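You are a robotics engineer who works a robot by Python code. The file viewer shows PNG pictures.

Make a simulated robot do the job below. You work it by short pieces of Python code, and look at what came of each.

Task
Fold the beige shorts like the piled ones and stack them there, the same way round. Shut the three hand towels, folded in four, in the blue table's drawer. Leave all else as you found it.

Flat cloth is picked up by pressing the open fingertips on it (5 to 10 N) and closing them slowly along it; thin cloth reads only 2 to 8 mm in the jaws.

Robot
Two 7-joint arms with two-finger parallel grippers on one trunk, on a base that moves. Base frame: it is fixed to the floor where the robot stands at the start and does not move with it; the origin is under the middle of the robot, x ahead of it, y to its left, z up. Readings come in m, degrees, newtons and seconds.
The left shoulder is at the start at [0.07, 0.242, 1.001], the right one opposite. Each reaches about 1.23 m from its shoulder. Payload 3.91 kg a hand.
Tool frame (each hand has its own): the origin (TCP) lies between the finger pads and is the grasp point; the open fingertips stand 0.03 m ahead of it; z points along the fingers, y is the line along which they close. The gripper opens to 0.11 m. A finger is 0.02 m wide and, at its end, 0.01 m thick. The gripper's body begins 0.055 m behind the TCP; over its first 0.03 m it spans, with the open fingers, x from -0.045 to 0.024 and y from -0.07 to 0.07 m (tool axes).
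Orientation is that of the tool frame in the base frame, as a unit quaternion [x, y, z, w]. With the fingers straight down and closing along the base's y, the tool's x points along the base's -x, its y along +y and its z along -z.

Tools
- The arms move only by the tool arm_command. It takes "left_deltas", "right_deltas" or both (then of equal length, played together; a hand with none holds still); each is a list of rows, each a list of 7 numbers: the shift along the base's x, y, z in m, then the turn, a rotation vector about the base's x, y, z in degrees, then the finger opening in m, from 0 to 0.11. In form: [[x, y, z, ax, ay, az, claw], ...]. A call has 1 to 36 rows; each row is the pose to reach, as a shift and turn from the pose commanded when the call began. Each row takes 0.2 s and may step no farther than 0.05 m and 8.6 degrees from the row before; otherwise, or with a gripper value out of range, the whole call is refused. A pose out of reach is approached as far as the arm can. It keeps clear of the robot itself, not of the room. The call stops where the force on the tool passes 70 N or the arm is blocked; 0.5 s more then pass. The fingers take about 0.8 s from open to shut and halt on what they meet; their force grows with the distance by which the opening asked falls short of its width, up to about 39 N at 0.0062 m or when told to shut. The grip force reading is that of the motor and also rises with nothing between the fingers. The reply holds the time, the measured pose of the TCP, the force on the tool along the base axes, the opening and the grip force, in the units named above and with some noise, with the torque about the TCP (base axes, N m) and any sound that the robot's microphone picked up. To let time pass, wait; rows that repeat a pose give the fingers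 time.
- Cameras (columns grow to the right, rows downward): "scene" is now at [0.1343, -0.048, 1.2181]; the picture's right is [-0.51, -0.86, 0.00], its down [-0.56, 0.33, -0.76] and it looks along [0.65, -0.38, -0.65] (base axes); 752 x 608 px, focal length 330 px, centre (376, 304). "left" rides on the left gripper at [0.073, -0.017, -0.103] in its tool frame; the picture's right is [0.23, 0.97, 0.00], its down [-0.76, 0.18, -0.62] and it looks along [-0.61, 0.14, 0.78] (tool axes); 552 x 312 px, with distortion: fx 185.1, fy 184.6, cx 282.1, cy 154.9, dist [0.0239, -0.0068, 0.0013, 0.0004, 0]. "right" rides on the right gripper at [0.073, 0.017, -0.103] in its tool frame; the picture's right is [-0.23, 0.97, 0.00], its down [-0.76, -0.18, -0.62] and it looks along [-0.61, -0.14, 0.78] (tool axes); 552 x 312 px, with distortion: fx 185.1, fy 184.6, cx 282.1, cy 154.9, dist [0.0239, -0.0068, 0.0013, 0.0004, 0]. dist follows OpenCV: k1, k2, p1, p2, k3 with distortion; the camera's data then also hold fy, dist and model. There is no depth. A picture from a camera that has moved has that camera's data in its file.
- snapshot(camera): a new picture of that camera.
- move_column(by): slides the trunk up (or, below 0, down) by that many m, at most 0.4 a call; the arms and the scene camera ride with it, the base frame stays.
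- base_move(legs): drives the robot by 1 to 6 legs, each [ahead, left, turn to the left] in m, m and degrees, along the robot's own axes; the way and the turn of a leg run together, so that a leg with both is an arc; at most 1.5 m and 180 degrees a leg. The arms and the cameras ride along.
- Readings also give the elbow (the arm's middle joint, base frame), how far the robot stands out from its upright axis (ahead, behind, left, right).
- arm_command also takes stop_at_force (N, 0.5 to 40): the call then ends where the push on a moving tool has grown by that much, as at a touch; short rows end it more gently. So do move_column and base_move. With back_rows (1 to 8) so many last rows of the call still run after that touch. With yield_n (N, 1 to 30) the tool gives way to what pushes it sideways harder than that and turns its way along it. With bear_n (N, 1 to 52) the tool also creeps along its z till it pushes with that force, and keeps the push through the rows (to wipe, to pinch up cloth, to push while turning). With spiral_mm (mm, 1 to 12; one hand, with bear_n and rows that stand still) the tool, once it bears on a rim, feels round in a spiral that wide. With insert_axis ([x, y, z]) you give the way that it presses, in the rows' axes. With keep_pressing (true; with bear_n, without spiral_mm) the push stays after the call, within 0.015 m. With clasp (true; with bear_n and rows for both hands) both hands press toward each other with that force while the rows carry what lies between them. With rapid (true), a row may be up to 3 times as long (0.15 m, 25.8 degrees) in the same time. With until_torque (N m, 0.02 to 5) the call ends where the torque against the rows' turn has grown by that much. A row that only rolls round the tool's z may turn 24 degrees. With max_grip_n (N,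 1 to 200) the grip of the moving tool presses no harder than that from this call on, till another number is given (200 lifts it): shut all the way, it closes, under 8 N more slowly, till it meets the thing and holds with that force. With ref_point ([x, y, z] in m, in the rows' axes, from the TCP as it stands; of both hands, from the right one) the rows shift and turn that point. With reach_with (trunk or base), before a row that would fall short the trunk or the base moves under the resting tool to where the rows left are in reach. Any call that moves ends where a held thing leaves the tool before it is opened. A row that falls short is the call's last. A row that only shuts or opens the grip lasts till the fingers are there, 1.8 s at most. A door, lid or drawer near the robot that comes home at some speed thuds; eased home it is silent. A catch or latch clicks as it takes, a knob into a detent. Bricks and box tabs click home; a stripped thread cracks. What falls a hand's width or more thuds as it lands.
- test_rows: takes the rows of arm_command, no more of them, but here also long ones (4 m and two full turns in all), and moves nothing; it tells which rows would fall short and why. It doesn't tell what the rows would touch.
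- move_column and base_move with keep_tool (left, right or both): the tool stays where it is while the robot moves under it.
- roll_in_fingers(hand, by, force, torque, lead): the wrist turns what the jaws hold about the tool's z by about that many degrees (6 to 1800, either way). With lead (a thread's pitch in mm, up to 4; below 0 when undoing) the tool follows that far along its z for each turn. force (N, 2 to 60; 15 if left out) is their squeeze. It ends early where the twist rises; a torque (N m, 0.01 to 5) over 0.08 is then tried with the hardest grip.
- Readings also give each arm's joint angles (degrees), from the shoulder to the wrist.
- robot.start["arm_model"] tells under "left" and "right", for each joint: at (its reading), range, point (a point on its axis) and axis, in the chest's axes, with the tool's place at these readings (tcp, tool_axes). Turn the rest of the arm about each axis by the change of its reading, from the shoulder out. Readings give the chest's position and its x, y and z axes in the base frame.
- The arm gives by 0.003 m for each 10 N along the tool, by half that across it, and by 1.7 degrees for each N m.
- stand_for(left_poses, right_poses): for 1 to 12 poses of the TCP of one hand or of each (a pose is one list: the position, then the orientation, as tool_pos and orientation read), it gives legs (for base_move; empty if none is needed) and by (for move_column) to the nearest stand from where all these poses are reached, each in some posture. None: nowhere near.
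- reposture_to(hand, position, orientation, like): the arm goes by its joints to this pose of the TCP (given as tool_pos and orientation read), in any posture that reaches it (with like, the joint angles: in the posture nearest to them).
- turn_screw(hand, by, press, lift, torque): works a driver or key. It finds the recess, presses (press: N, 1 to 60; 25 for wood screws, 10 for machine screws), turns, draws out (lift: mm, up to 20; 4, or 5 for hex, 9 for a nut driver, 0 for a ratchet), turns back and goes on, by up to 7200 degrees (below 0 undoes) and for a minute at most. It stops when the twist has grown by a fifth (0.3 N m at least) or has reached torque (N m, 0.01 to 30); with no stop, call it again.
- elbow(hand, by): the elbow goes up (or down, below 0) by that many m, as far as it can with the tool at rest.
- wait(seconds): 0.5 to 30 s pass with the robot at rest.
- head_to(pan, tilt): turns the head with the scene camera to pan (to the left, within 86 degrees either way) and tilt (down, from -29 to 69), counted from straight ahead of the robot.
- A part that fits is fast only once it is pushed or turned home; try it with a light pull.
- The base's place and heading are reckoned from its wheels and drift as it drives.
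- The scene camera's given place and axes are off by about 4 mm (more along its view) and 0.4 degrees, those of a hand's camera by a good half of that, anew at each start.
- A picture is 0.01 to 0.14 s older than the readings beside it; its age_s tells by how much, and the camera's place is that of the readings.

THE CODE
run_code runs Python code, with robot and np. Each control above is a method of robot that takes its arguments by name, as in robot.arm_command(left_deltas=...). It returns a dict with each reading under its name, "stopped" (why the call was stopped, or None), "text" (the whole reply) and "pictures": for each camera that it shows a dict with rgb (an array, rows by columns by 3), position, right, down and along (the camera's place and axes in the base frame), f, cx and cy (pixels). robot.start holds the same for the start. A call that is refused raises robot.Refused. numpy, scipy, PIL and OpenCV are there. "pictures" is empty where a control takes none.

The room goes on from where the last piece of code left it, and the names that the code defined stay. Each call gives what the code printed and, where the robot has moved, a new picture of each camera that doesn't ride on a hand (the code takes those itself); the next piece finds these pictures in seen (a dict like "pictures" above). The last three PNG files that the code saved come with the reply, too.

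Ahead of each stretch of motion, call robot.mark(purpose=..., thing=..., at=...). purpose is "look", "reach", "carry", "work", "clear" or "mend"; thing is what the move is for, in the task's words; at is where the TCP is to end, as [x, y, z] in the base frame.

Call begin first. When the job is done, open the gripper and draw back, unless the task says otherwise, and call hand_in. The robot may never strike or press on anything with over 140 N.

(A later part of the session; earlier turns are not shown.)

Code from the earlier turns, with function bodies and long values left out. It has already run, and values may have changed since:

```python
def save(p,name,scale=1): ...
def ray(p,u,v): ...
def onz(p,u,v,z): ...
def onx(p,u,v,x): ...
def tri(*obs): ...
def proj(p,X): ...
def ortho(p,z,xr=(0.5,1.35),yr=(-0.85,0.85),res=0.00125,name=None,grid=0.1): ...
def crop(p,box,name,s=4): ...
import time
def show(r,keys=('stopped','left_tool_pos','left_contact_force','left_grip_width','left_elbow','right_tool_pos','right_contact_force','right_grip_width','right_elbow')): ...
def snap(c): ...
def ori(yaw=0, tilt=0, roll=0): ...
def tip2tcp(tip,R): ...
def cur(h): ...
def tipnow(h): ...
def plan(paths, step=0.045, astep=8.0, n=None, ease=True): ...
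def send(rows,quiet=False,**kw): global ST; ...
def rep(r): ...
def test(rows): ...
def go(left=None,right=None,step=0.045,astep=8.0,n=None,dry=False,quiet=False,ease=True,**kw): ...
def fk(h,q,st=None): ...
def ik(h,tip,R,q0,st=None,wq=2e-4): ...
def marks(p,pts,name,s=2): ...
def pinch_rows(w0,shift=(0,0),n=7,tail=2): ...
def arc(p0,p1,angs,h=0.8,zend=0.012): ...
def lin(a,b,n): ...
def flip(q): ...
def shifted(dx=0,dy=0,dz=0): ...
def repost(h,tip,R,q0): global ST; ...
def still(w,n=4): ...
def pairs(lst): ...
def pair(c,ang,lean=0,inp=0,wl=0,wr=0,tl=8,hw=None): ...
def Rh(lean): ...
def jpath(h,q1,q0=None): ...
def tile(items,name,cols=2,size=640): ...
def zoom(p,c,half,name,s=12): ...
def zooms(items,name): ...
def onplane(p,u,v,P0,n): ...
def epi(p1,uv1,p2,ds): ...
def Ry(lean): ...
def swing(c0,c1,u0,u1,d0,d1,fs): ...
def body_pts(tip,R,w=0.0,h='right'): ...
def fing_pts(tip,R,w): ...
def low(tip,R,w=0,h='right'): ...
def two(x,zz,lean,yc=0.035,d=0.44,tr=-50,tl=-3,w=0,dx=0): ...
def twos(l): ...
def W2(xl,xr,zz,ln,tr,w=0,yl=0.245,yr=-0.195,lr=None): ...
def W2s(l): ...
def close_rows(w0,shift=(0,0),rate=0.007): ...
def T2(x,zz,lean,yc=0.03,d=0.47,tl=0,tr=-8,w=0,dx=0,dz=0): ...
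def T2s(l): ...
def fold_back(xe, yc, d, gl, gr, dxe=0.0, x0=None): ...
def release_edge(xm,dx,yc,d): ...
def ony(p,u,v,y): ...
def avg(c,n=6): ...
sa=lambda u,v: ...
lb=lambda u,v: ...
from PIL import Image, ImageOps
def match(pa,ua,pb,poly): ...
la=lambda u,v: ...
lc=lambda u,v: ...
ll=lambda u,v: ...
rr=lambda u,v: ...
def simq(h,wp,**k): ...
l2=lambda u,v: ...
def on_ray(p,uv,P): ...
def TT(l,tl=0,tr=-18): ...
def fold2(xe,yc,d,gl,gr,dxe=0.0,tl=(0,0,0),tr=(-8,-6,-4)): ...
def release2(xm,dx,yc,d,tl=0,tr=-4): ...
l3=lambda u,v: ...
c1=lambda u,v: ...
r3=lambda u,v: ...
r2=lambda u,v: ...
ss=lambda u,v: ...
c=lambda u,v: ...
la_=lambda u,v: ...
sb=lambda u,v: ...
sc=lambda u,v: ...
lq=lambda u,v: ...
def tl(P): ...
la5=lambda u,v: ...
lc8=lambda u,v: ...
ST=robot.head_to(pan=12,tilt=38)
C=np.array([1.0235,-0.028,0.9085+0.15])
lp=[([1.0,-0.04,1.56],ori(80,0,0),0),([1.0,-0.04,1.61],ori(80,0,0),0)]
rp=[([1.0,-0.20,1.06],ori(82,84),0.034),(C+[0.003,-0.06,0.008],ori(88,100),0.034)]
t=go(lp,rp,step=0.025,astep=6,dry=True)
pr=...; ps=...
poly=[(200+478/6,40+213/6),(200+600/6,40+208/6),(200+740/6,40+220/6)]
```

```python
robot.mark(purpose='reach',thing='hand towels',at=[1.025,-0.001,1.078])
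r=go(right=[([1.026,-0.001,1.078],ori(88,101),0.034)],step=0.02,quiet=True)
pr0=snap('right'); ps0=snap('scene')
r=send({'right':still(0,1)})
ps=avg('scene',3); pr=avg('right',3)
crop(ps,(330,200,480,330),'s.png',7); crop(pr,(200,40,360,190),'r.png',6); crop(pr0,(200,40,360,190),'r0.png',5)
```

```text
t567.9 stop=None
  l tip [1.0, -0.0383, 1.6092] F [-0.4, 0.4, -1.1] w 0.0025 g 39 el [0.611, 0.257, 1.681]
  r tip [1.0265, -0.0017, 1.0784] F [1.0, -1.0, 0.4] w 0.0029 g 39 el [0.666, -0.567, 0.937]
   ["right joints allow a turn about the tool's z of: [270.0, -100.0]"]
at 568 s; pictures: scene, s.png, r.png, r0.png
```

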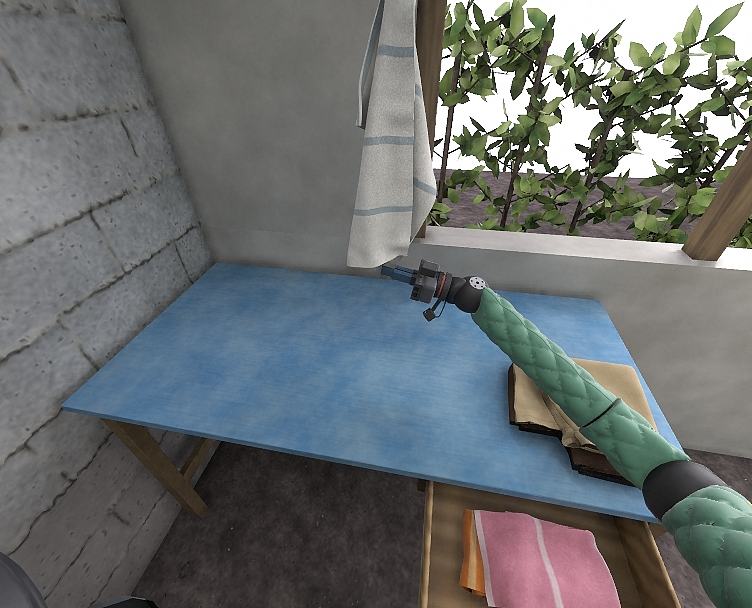

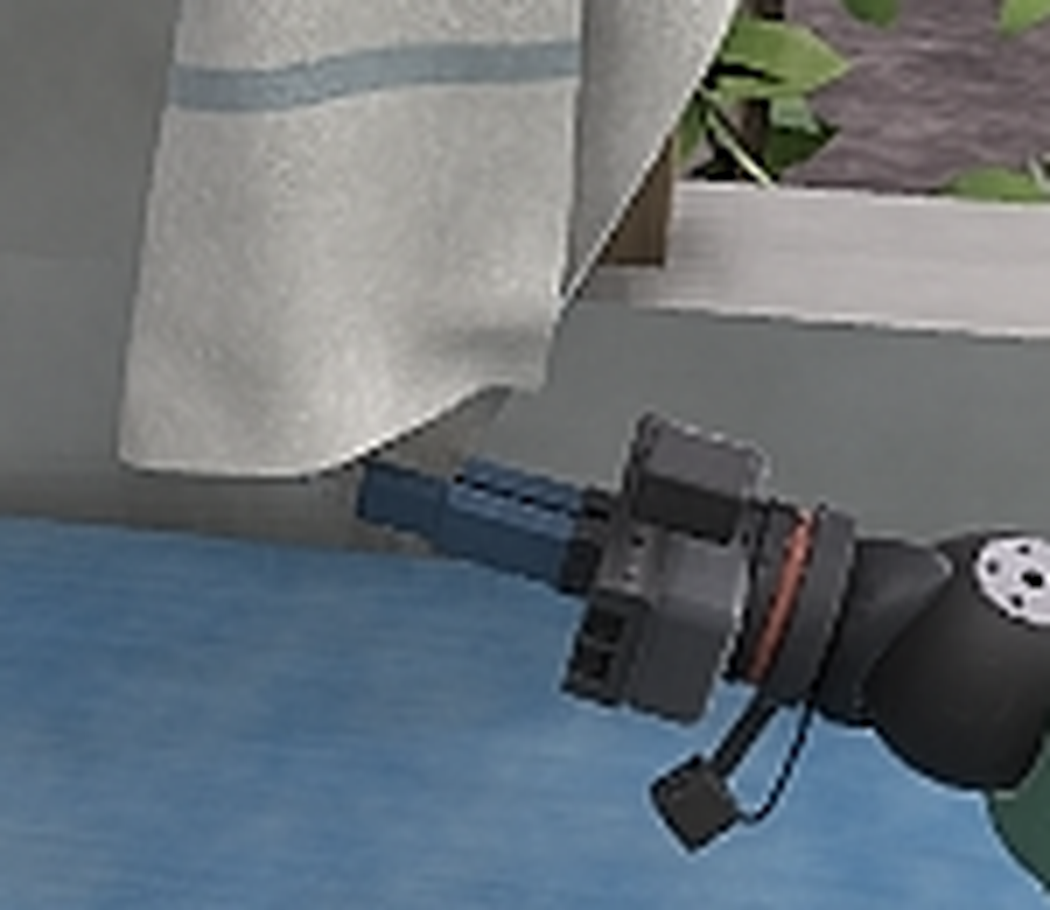

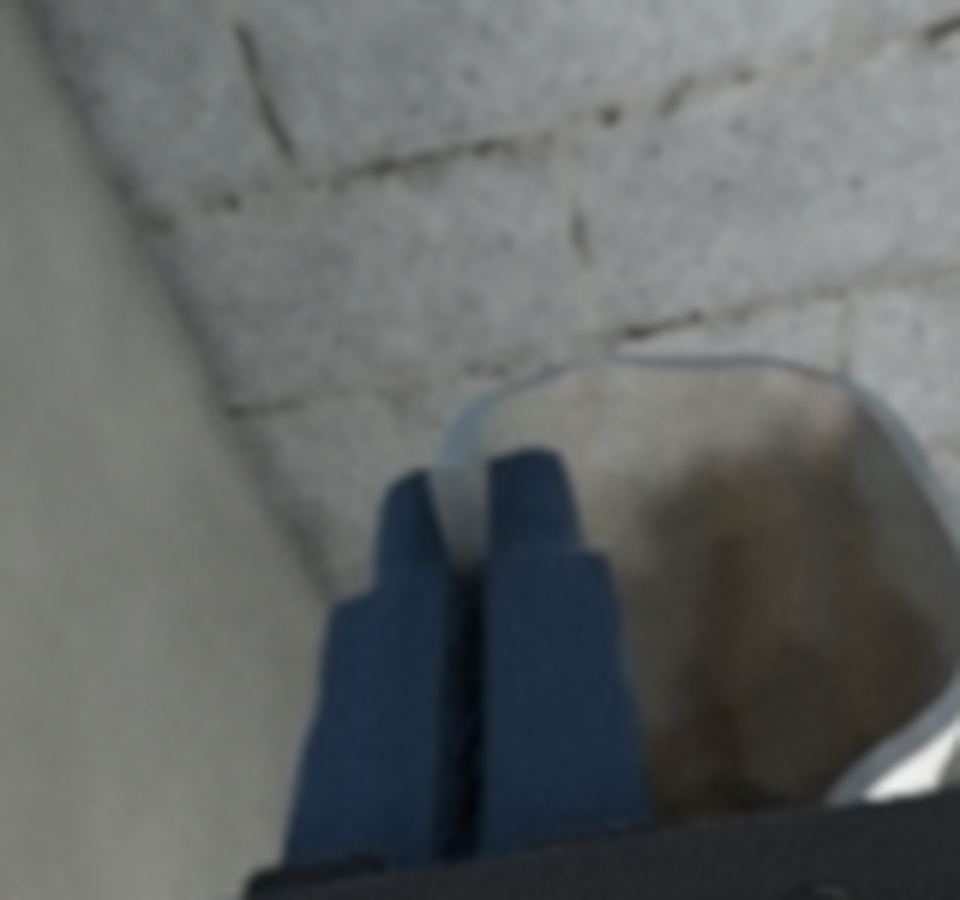

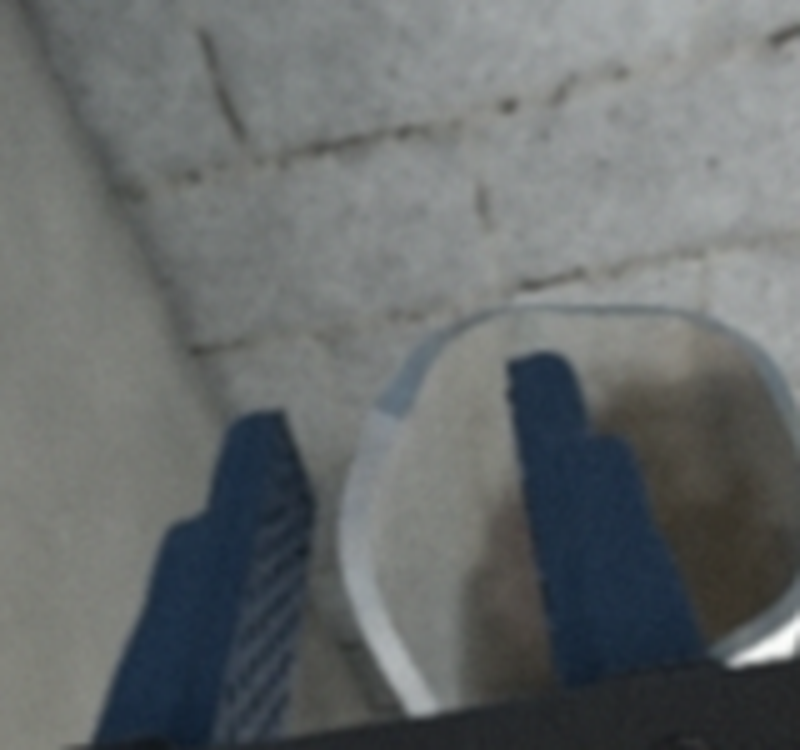

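```python
lp=[([1.0,0.10,1.53],ori(62,0),0),([1.0,0.22,1.37],ori(30,0),0),([0.99,0.24,1.19],ori(-5,10),0),([0.985,0.26,1.13],ori(-25,22),0.04),([0.96,0.23,1.06],ori(-68,64),0.034)]
rp=[([1.02,-0.13,1.17],ori(88,72),0),([1.01,-0.17,1.32],ori(90,38),0),([1.0,-0.11,1.43],ori(90,5),0),([1.0,-0.08,1.45],ori(90,-5),0),([1.0,-0.04,1.45],ori(90,-15),0)]
t=go(lp,rp,step=0.04,dry=True); print(t['text'][:400])
simq('right',rp,step=0.04,astep=8,n=None,ease=True)
```

```text
26 rows
TEST every row is in reach
every row is in reach
[ 49.  27. -53.  93. 135. -39. -74.] 0.001 [ 0.68 -0.6   0.97]
[ 53.  32. -56.  96. 133. -39. -68.] 0.001 [ 0.68 -0.64  1.01]
[ 59.  36. -60.  98. 130. -40. -62.] 0.001 [ 0.69 -0.68  1.06]
[ 65.  40. -63.  99. 127. -43. -55.] 0.001 [ 0.69 -0.71  1.11]
[ 71.  41. -67. 100. 123. -47. -48.] 0.001 [ 0.7  -0.72  1.16]
[ 78.  42. -69. 100. 120. -53. -41.] 0.001 [ 0.71 -0.72  1.21]
[ 85.  42. -71.  99. 118. -61. -36.] 0.001 [ 0.72 -0.72  1.26]
[ 91.  40. -73.  97. 116. -69. -32.] 0.001 [ 0.73 -0.71  1.3 ]
[ 97.  37. -75.  95. 115. -77. -30.] 0.001 [ 0.74 -0.69  1.34]
[102.  34. -77.  92. 114. -84. -27.] 0.001 [ 0.75 -0.66  1.39]
[107.  30. -79.  88. 113. -91. -26.] 0.001 [ 0.76 -0.62  1.43]
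[110.  25. -82.  84. 113. -97. -25.] 0.001 [ 0.76 -0.58  1.46]
[ 114.   20.  -84.   80.  112. -103.  -25.] 0.001 [ 0.76 -0.54  1.49]
[ 116.   15.  -86.   76.  111. -108.  -26.] 0.001 [ 0.77 -0.49  1.52]
[ 118.   11.  -88.   72.  110. -112.  -26.] 0.001 [ 0.77 -0.45  1.53]
[ 119.    6.  -92.   68.  110. -115.  -28.] 0.001 [ 0.76 -0.41  1.55]
at 568 s; pictures: scene
```

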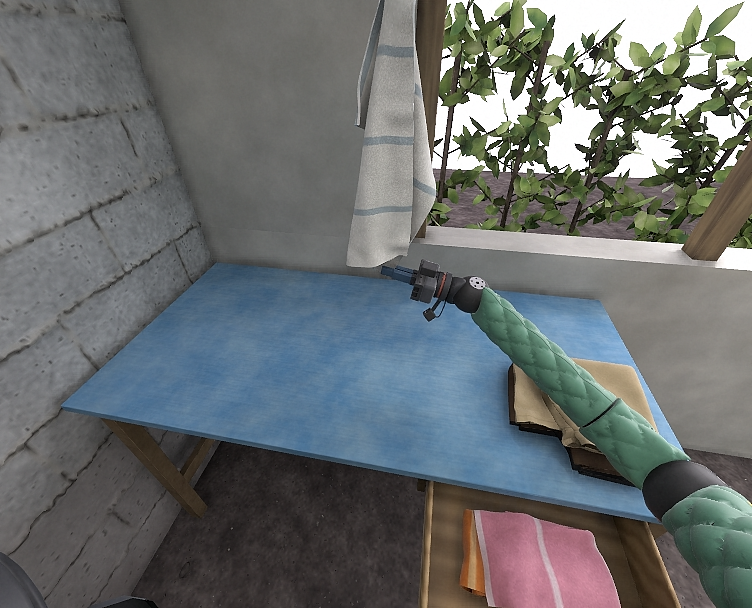

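```python
rp[3]=([1.0,-0.08,1.45],ori(90,0),0); rp[4]=([1.0,-0.04,1.45],ori(90,-3),0)
robot.mark(purpose='mend',thing='hand towels',at=[1.0,-0.04,1.45])
r=go(lp,rp,step=0.04)
time.sleep(2.8)
ps=avg('scene',3); pl=avg('left',3); pr=snap('right')
crop(ps,(300,60,500,380),'s.png',4); crop(pl,(160,0,400,200),'l.png',4); save(pr,'r.png',2)
```

```text
t574.9 stop=None
  l tip [0.9591, 0.2288, 1.0604] F [-0.3, 2.2, -2.3] w 0.0333 g 0 el [0.433, 0.615, 1.273]
  r tip [1.0001, -0.0402, 1.4501] F [-0.3, 0.3, -0.3] w 0.0029 g 39 el [0.749, -0.459, 1.553]
   ["left joints allow a turn about the tool's z of: [100.0, -260.0]", "right joints allow a turn about the tool's z of: [220.0, -140.0]"]
at 578 s; pictures: scene, s.png, l.png, r.png
```

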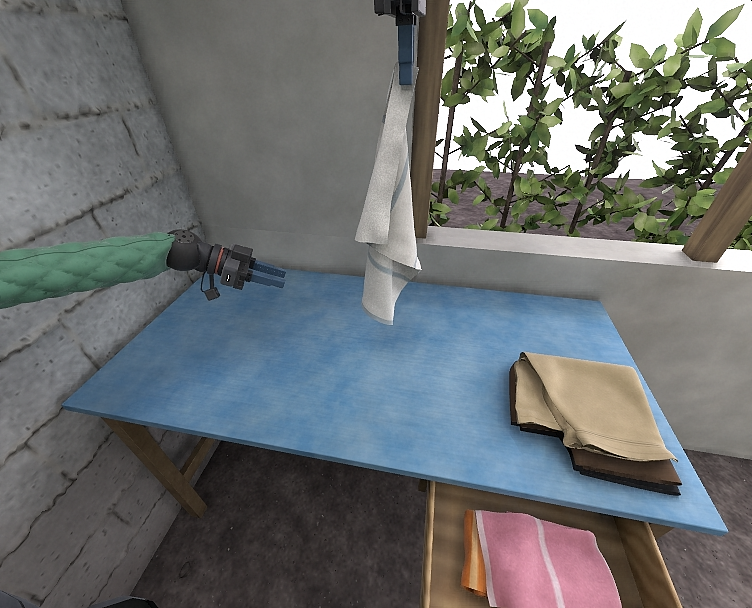

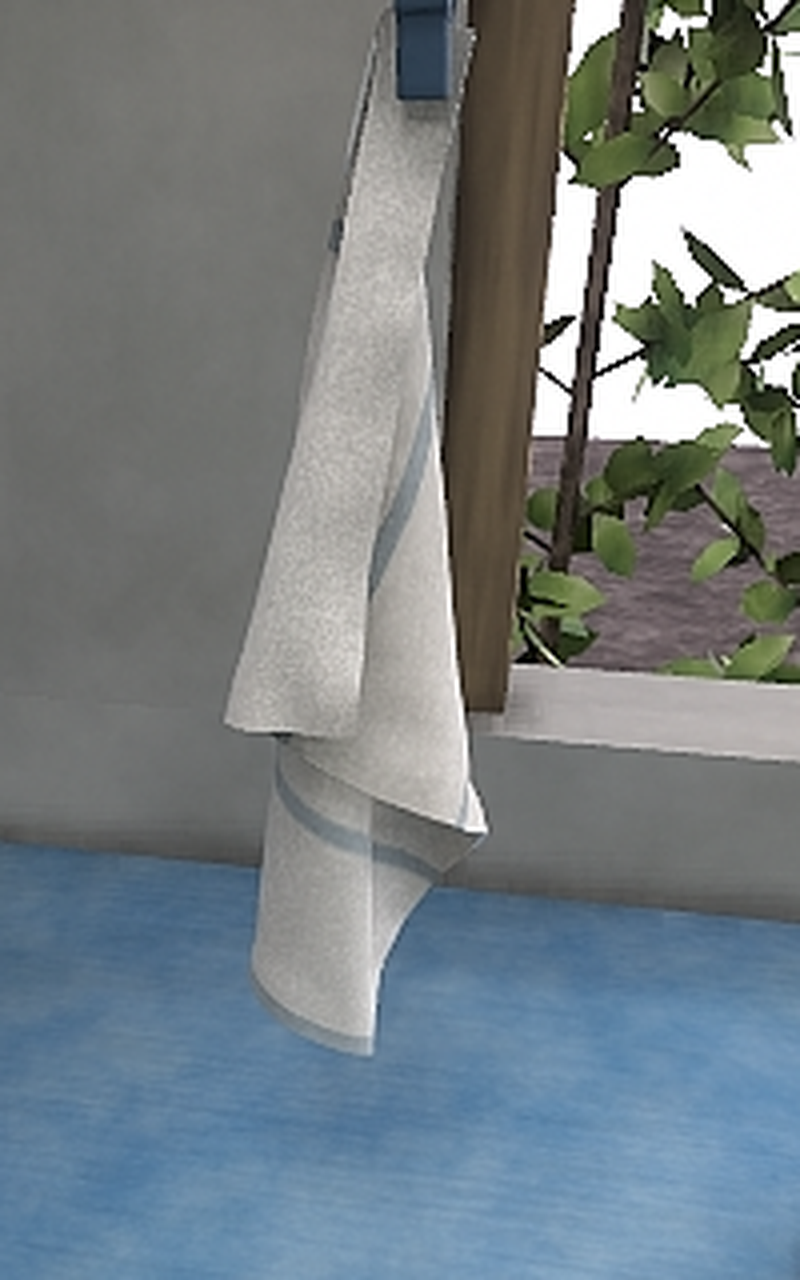

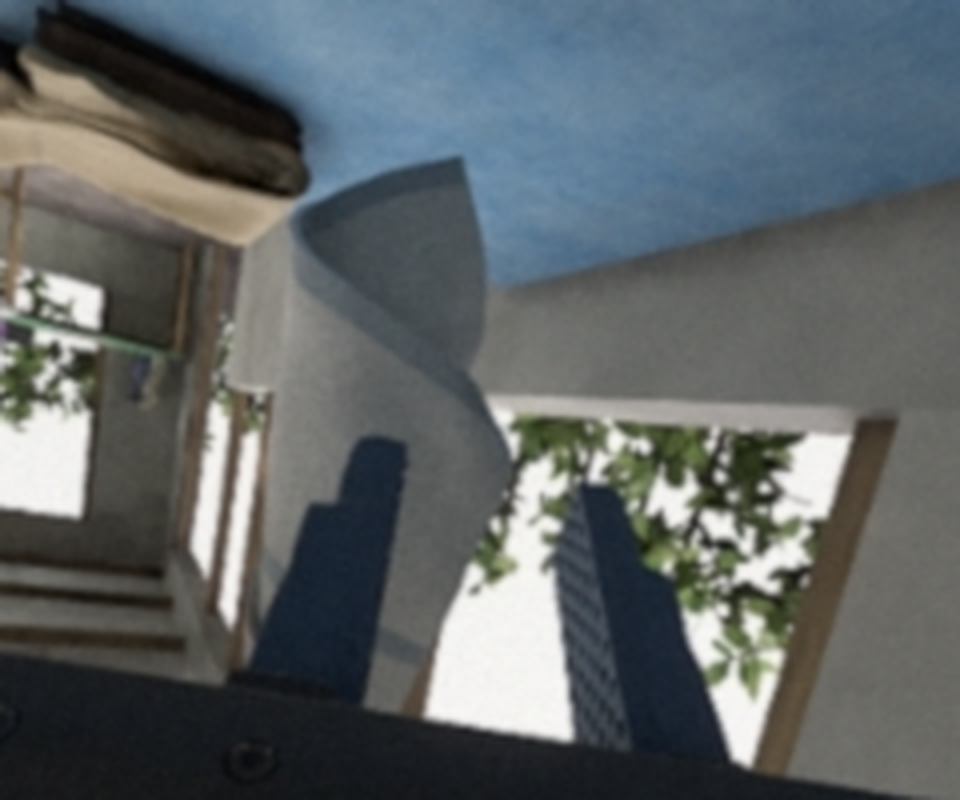

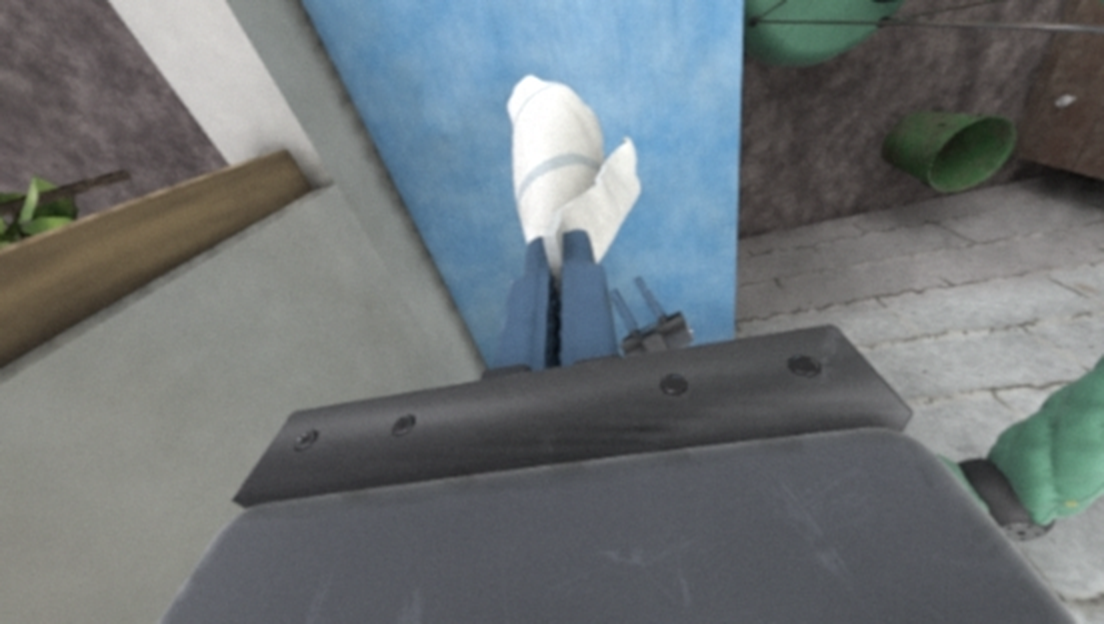

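```python
pr=avg('right',4)
crop(pl,(210,25,310,150),'l.png',9); crop(pr,(240,25,330,130),'r.png',9); crop(ps,(345,220,435,335),'s.png',9)
print('A',tri((ps,393.2,324),(pl,275.5,39.2)))
for z in (0.98,1.0,1.02,1.04,1.06):
    P=onz(pl,287.5,115,z); print(z,np.round(P,3),proj(ps,P).round(1),proj(pr,P).round(1))
```

```text
A (array([ 1.0369, -0.0293,  0.9005]), [0.0082, 0.0082])
0.98 [ 4.187 -5.557  0.98 ] [1229.8  137. ] [-10000.     435.3]
1.0 [ 3.289 -3.946  1.   ] [1121.1  153.3] [-10000.     395.2]
1.02 [ 2.392 -2.335  1.02 ] [948.7 179.2] [-10000.    -377.3]
1.04 [ 1.494 -0.724  1.04 ] [633.8 226.5] [185382.1   4869.1]
1.06 [0.596 0.887 1.06 ] [-125.4  340.5] [403.1 238.5]
at 581 s; pictures: l.png, r.png, s.png
```

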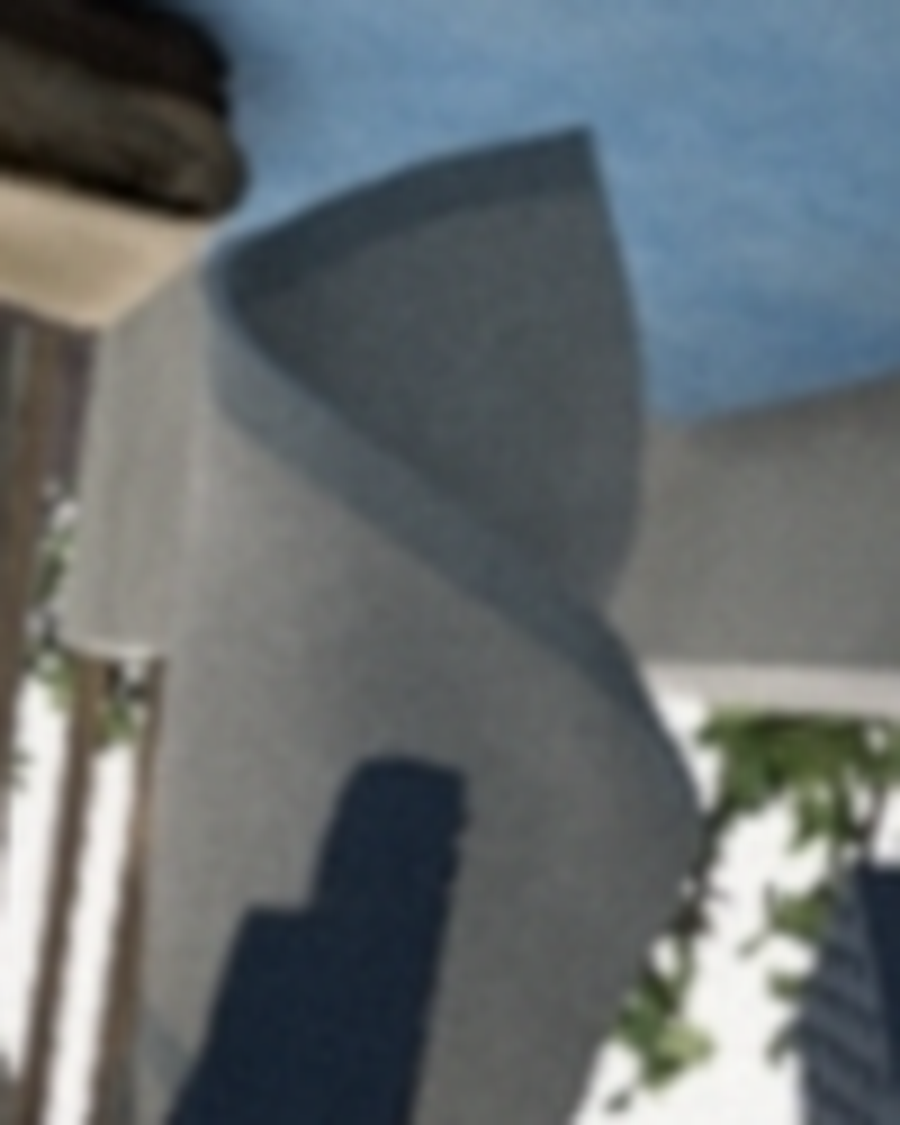

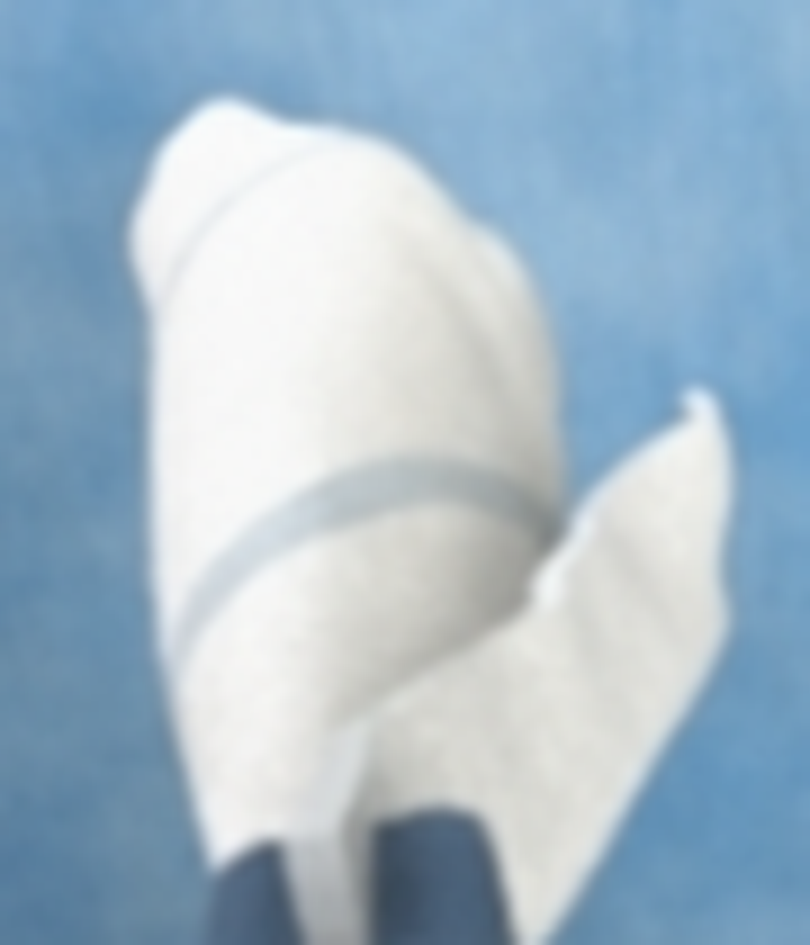

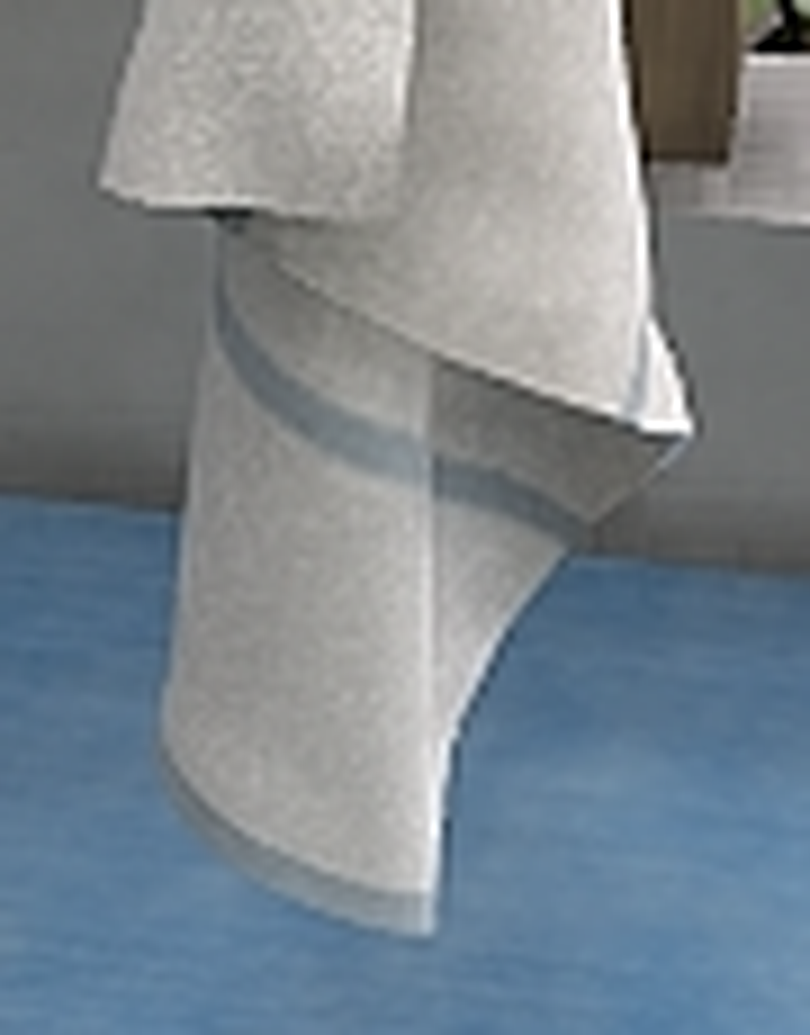

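```python
rp=[([1.0,-0.04,1.45],ori(200,0),0)]
t=go(right=rp,astep=7,dry=True); print(t['text'][:300])
if 'every row' in t['text']:
    robot.mark(purpose='mend',thing='hand towels',at=[1.0,-0.04,1.45])
    r=go(right=rp,astep=7)
    time.sleep(2.8)
    ps=avg('scene',3); pl=avg('left',3); pr=avg('right',2)
    crop(ps,(320,150,480,340),'s.png',6); crop(pl,(200,20,360,190),'l.png',6); crop(pr,(220,10,350,140),'r.png',6)
```

```text
16 rows
TEST every row is in reach
every row is in reach
t585.5 stop=None
  l tip [0.9594, 0.2287, 1.0602] F [-0.2, 2.1, -1.7] w 0.0333 g 0 el [0.434, 0.615, 1.275]
  r tip [1.0005, -0.0395, 1.4493] F [-0.3, 0.4, -0.6] w 0.0029 g 39 el [0.757, -0.47, 1.536]
   ["right joints allow a turn about the tool's z of: [330.0, -40.0]"]
at 588 s; pictures: scene, s.png, l.png, r.png
```

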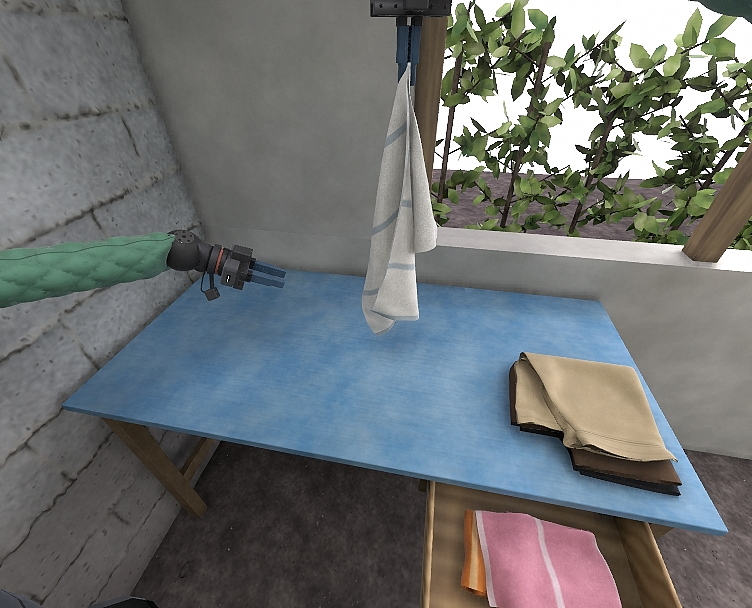

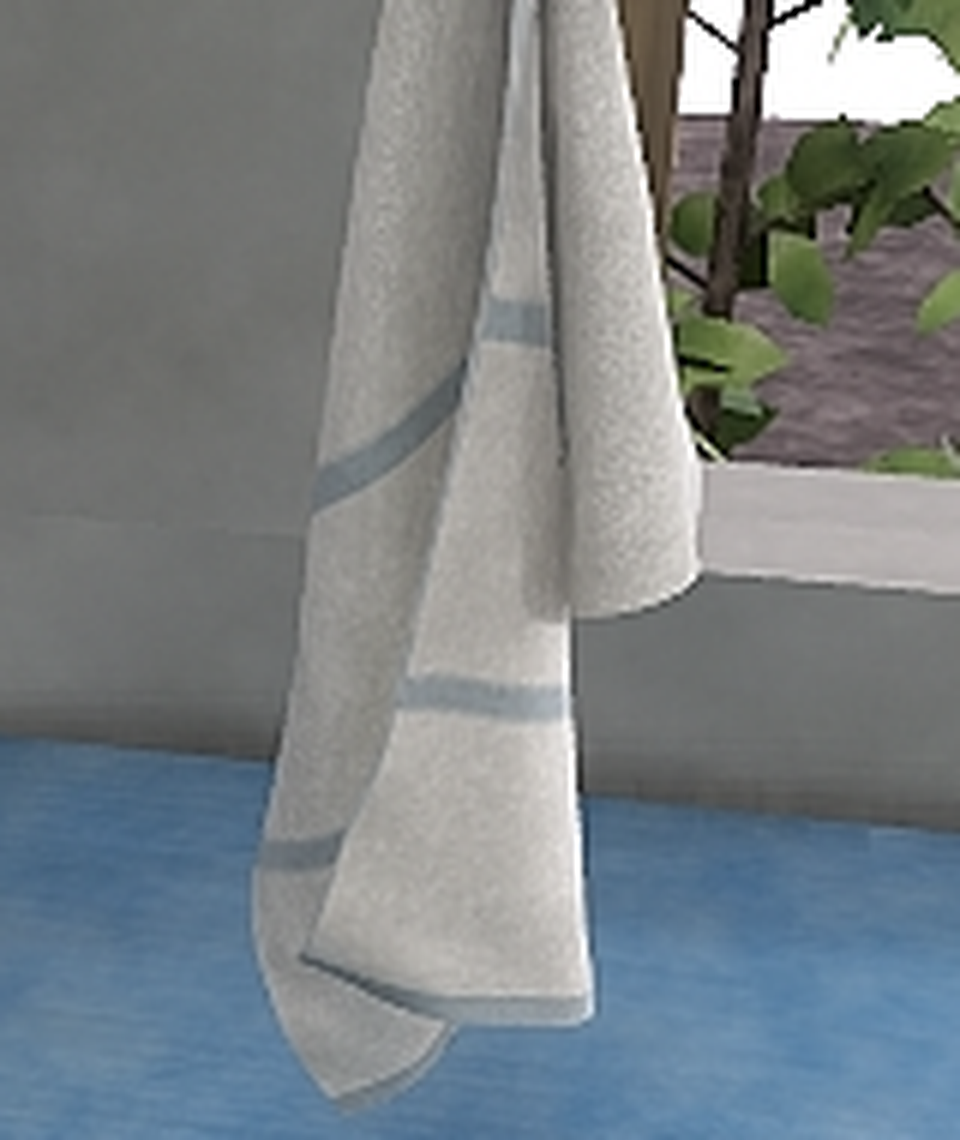

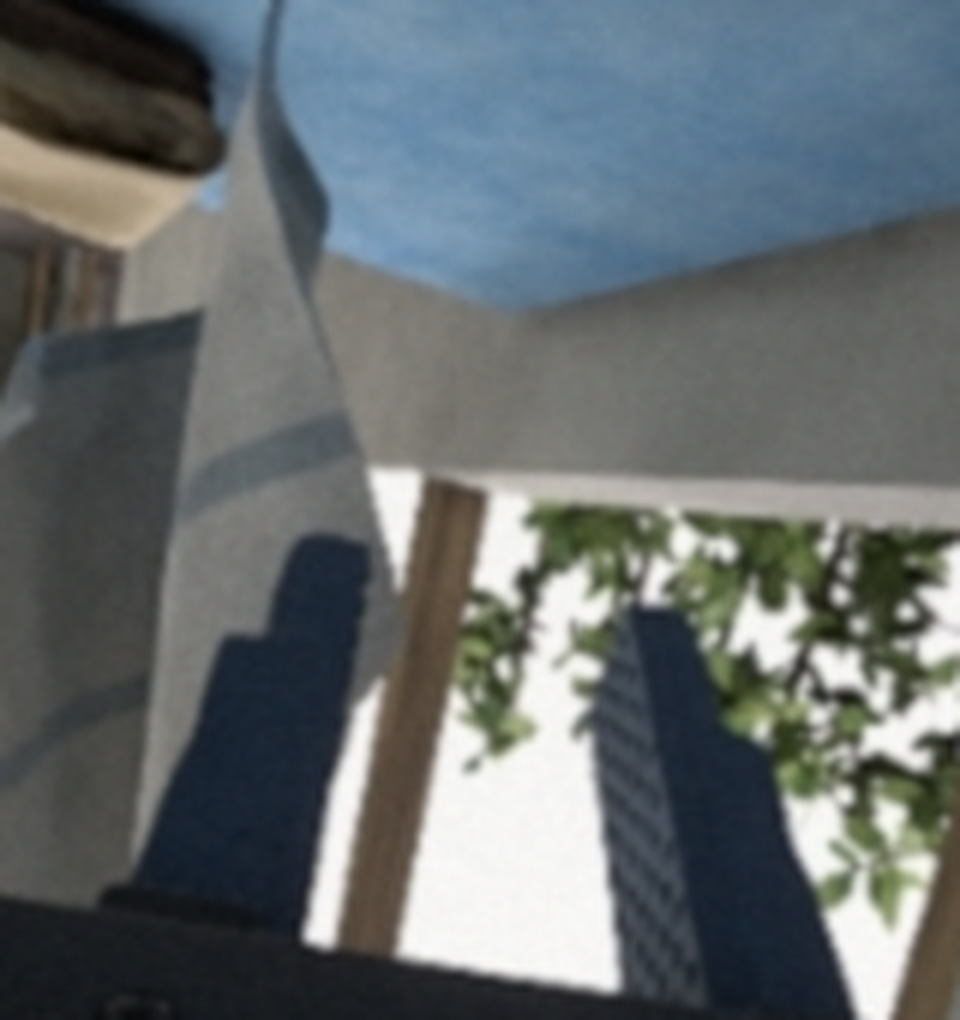

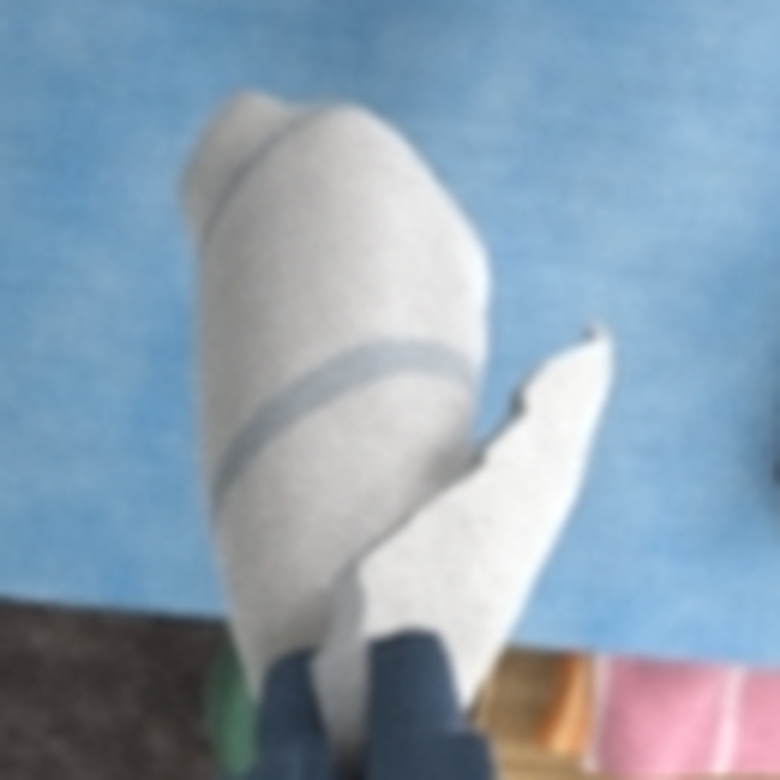

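```python
ps=avg('scene',3); pl=avg('left',4)
crop(ps,(350,280,430,340),'s.png',12); 
im=Image.fromarray(pl['rgb']).crop((160,40,280,180)).resize((960,1120),Image.LANCZOS); ImageOps.autocontrast(im,cutoff=(0,25)).save('l.png')
```

```text
at 589 s; pictures: s.png, l.png
```

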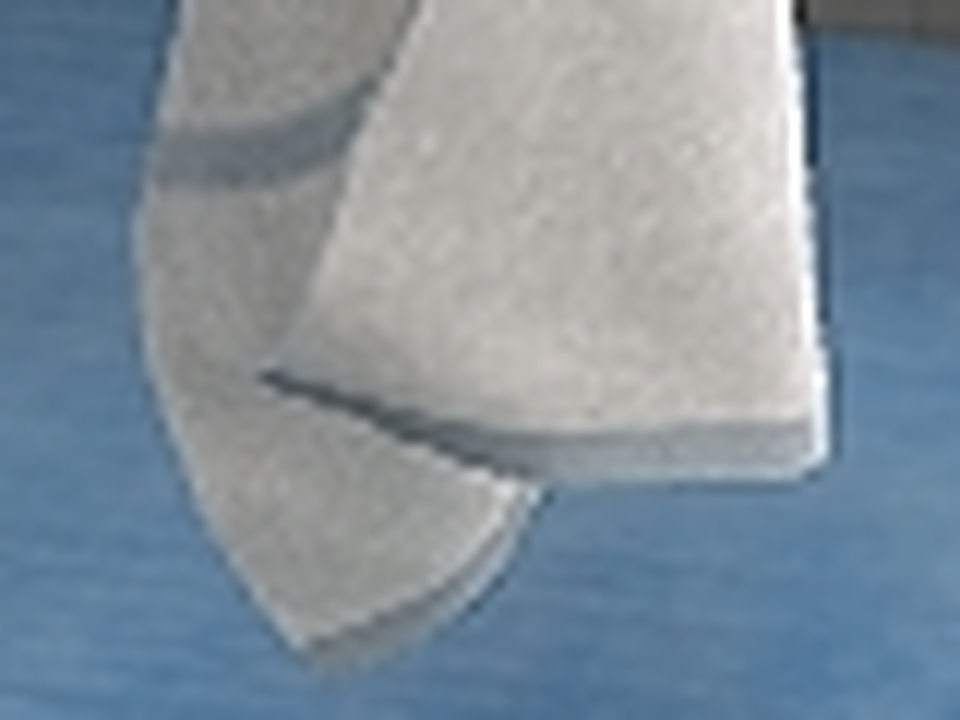

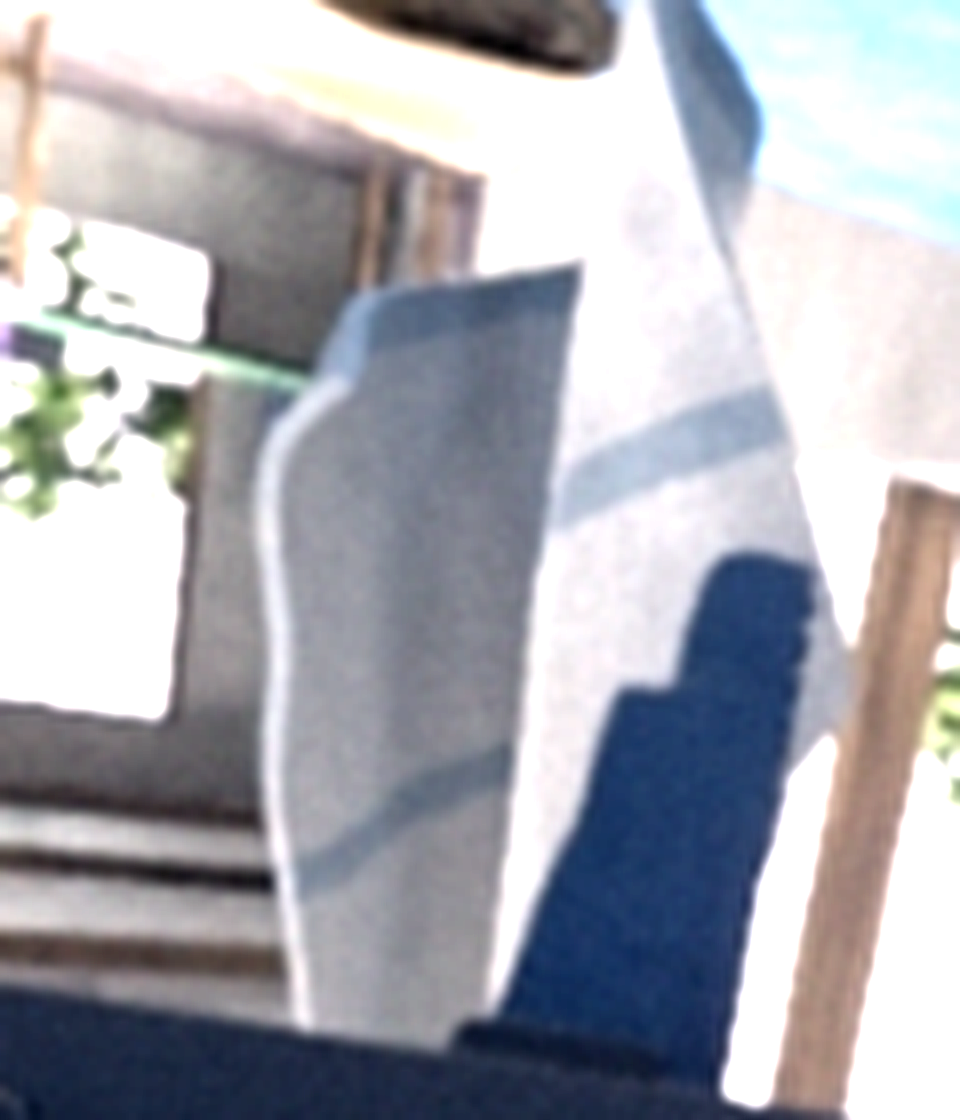

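```python
for uv in [(205,87.2),(205.6,77),(200,87)]: print(uv,tri((ps,371.8,311.2),(pl,*uv)))
poly=[(205,87.2),(205.6,77),(215,75.5),(232,73),(245,70)]
for u in [(350,410),(450,455),(530,482),(650,482),(815,470)]: print('short',match(ps,(350+u[0]/12,280+u[1]/12),pl,poly))
poly=[(205,87.2),(199,90),(193.7,97),(194.5,120),(194,140),(197,160)]
for u in [(300,310),(340,210),(385,90)]: print('long',match(ps,(350+u[0]/12,280+u[1]/12),pl,poly))
print('A',match(ps,(350+322/12,280+675/12),pl,[(246,15),(245,22),(244,30)]))
```

```text
(205, 87.2) (array([0.9175, 0.0041, 1.0315]), [0.0031, 0.0031])
(205.6, 77) (array([0.9207, 0.0058, 1.0202]), [0.0034, 0.0034])
(200, 87) (array([0.9112, 0.0028, 1.0345]), [0.0013, 0.0013])
short (array([ 0.9203, -0.0119,  1.0193]), np.float64(0.0), array([205.5,  79. ]))
short (array([ 0.9209, -0.0313,  1.0129]), np.float64(0.0013), array([205.6,  77. ]))
short (array([ 0.9214, -0.0469,  1.0104]), np.float64(0.0026), array([205.6,  77. ]))
short (array([ 0.9245, -0.069 ,  1.0095]), np.float64(0.0008), array([205.6,  77. ]))
short (array([ 0.928 , -0.0992,  1.0141]), np.float64(0.0), array([205.4,  80.4]))
long (array([ 0.9049, -0.0056,  1.0541]), np.float64(0.0004), array([193.7,  97. ]))
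long (array([ 0.908 , -0.0122,  1.0752]), np.float64(0.0006), array([194.1, 109.3]))
long (array([ 0.911 , -0.0194,  1.1015]), np.float64(0.0003), array([194.4, 124. ]))
A (array([0.969 , 0.0031, 0.9021]), np.float64(0.001), array([246.,  15.]))
at 589 s; pictures: none, as the robot has not moved
```

```python
Rg=ori(-85,72); G=np.array([0.915,-0.019,1.026]); pre=G-0.064*Rg.apply([0,0,1])
lp=[([0.92,0.13,1.062],ori(-80,70),0.036),(pre,Rg,0.036)]
t=go(lp,step=0.035,dry=True); print(t['text'][:200])
if 'every row' in t['text']:
    robot.mark(purpose='reach',thing='hand towels',at=G.round(3).tolist())
    r=go(lp,step=0.035)
    ps=avg('scene',3); pl=avg('left',3)
    crop(ps,(310,270,430,340),'s.png',9); 
    im=Image.fromarray(pl['rgb']).crop((220,30,360,180)).resize((980,1050),Image.LANCZOS); ImageOps.autocontrast(im,cutoff=(0,10)).save('l.png')
```

```text
6 rows
TEST every row is in reach
every row is in reach
t590.3 stop=None
  l tip [0.9102, 0.0416, 1.0451] F [-0.4, 1.9, -2.5] w 0.0363 g 0 el [0.512, 0.578, 1.194]
  r tip [1.0006, -0.0395, 1.4494] F [-0.3, 0.3, -0.4] w 0.0029 g 39 el [0.757, -0.469, 1.537]
   ["left joints allow a turn about the tool's z of: [110.0, -260.0]"]
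at 590 s; pictures: scene, s.png, l.png
```

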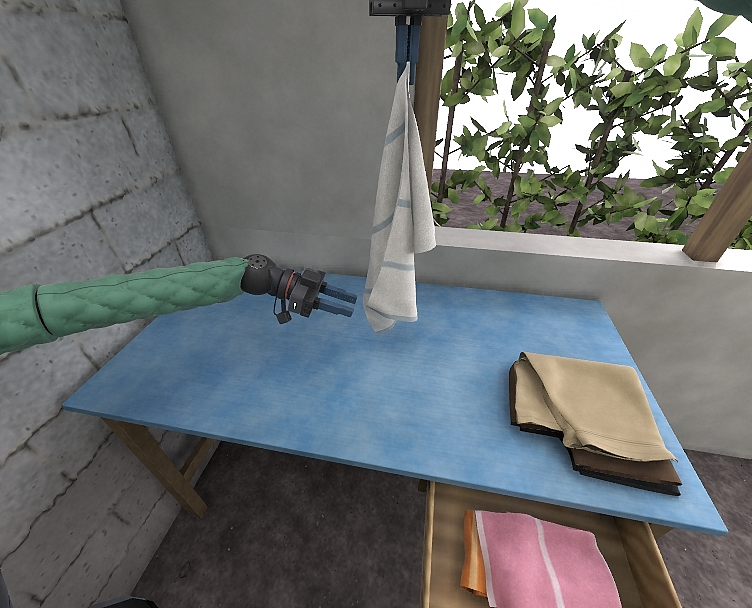

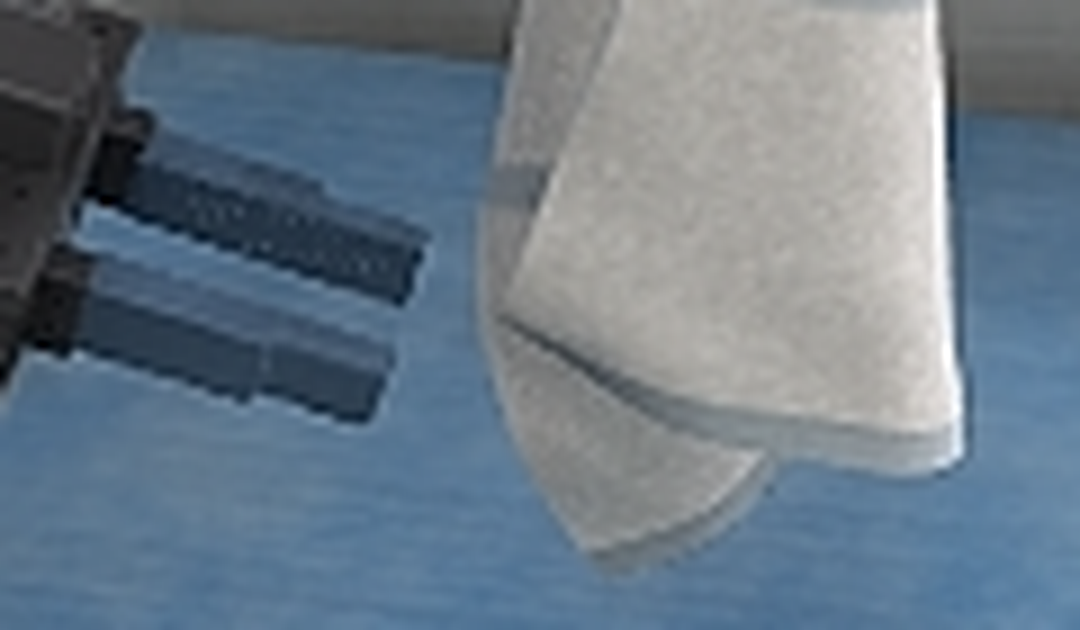

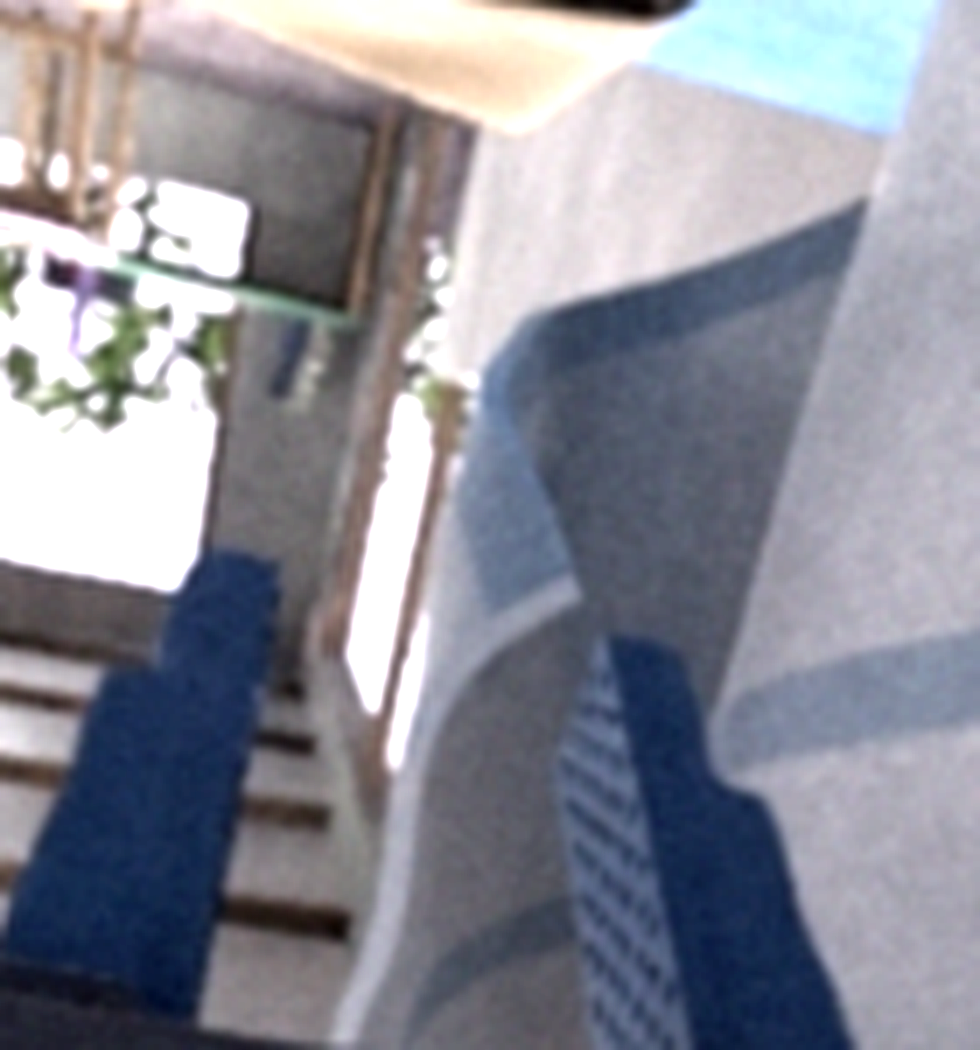

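```python
print(tri((ps,365.3,305),(pl,302.6,114.3)))
ims=[]
for i in range(4):
    time.sleep(0.6); p=snap('left'); s_=snap('scene')
    a=ImageOps.autocontrast(Image.fromarray(p['rgb']).crop((240,60,340,160)).resize((400,400),Image.LANCZOS),cutoff=(0,10))
    b=Image.fromarray(s_['rgb']).crop((345,280,405,340)).resize((400,400),Image.LANCZOS)
    ims.append(np.vstack([np.array(a),np.array(b)]))
Image.fromarray(np.hstack(ims)).save('l.png')
```

```text
(array([0.9295, 0.0215, 1.0351]), [0.0018, 0.0018])
at 593 s; pictures: l.png
```

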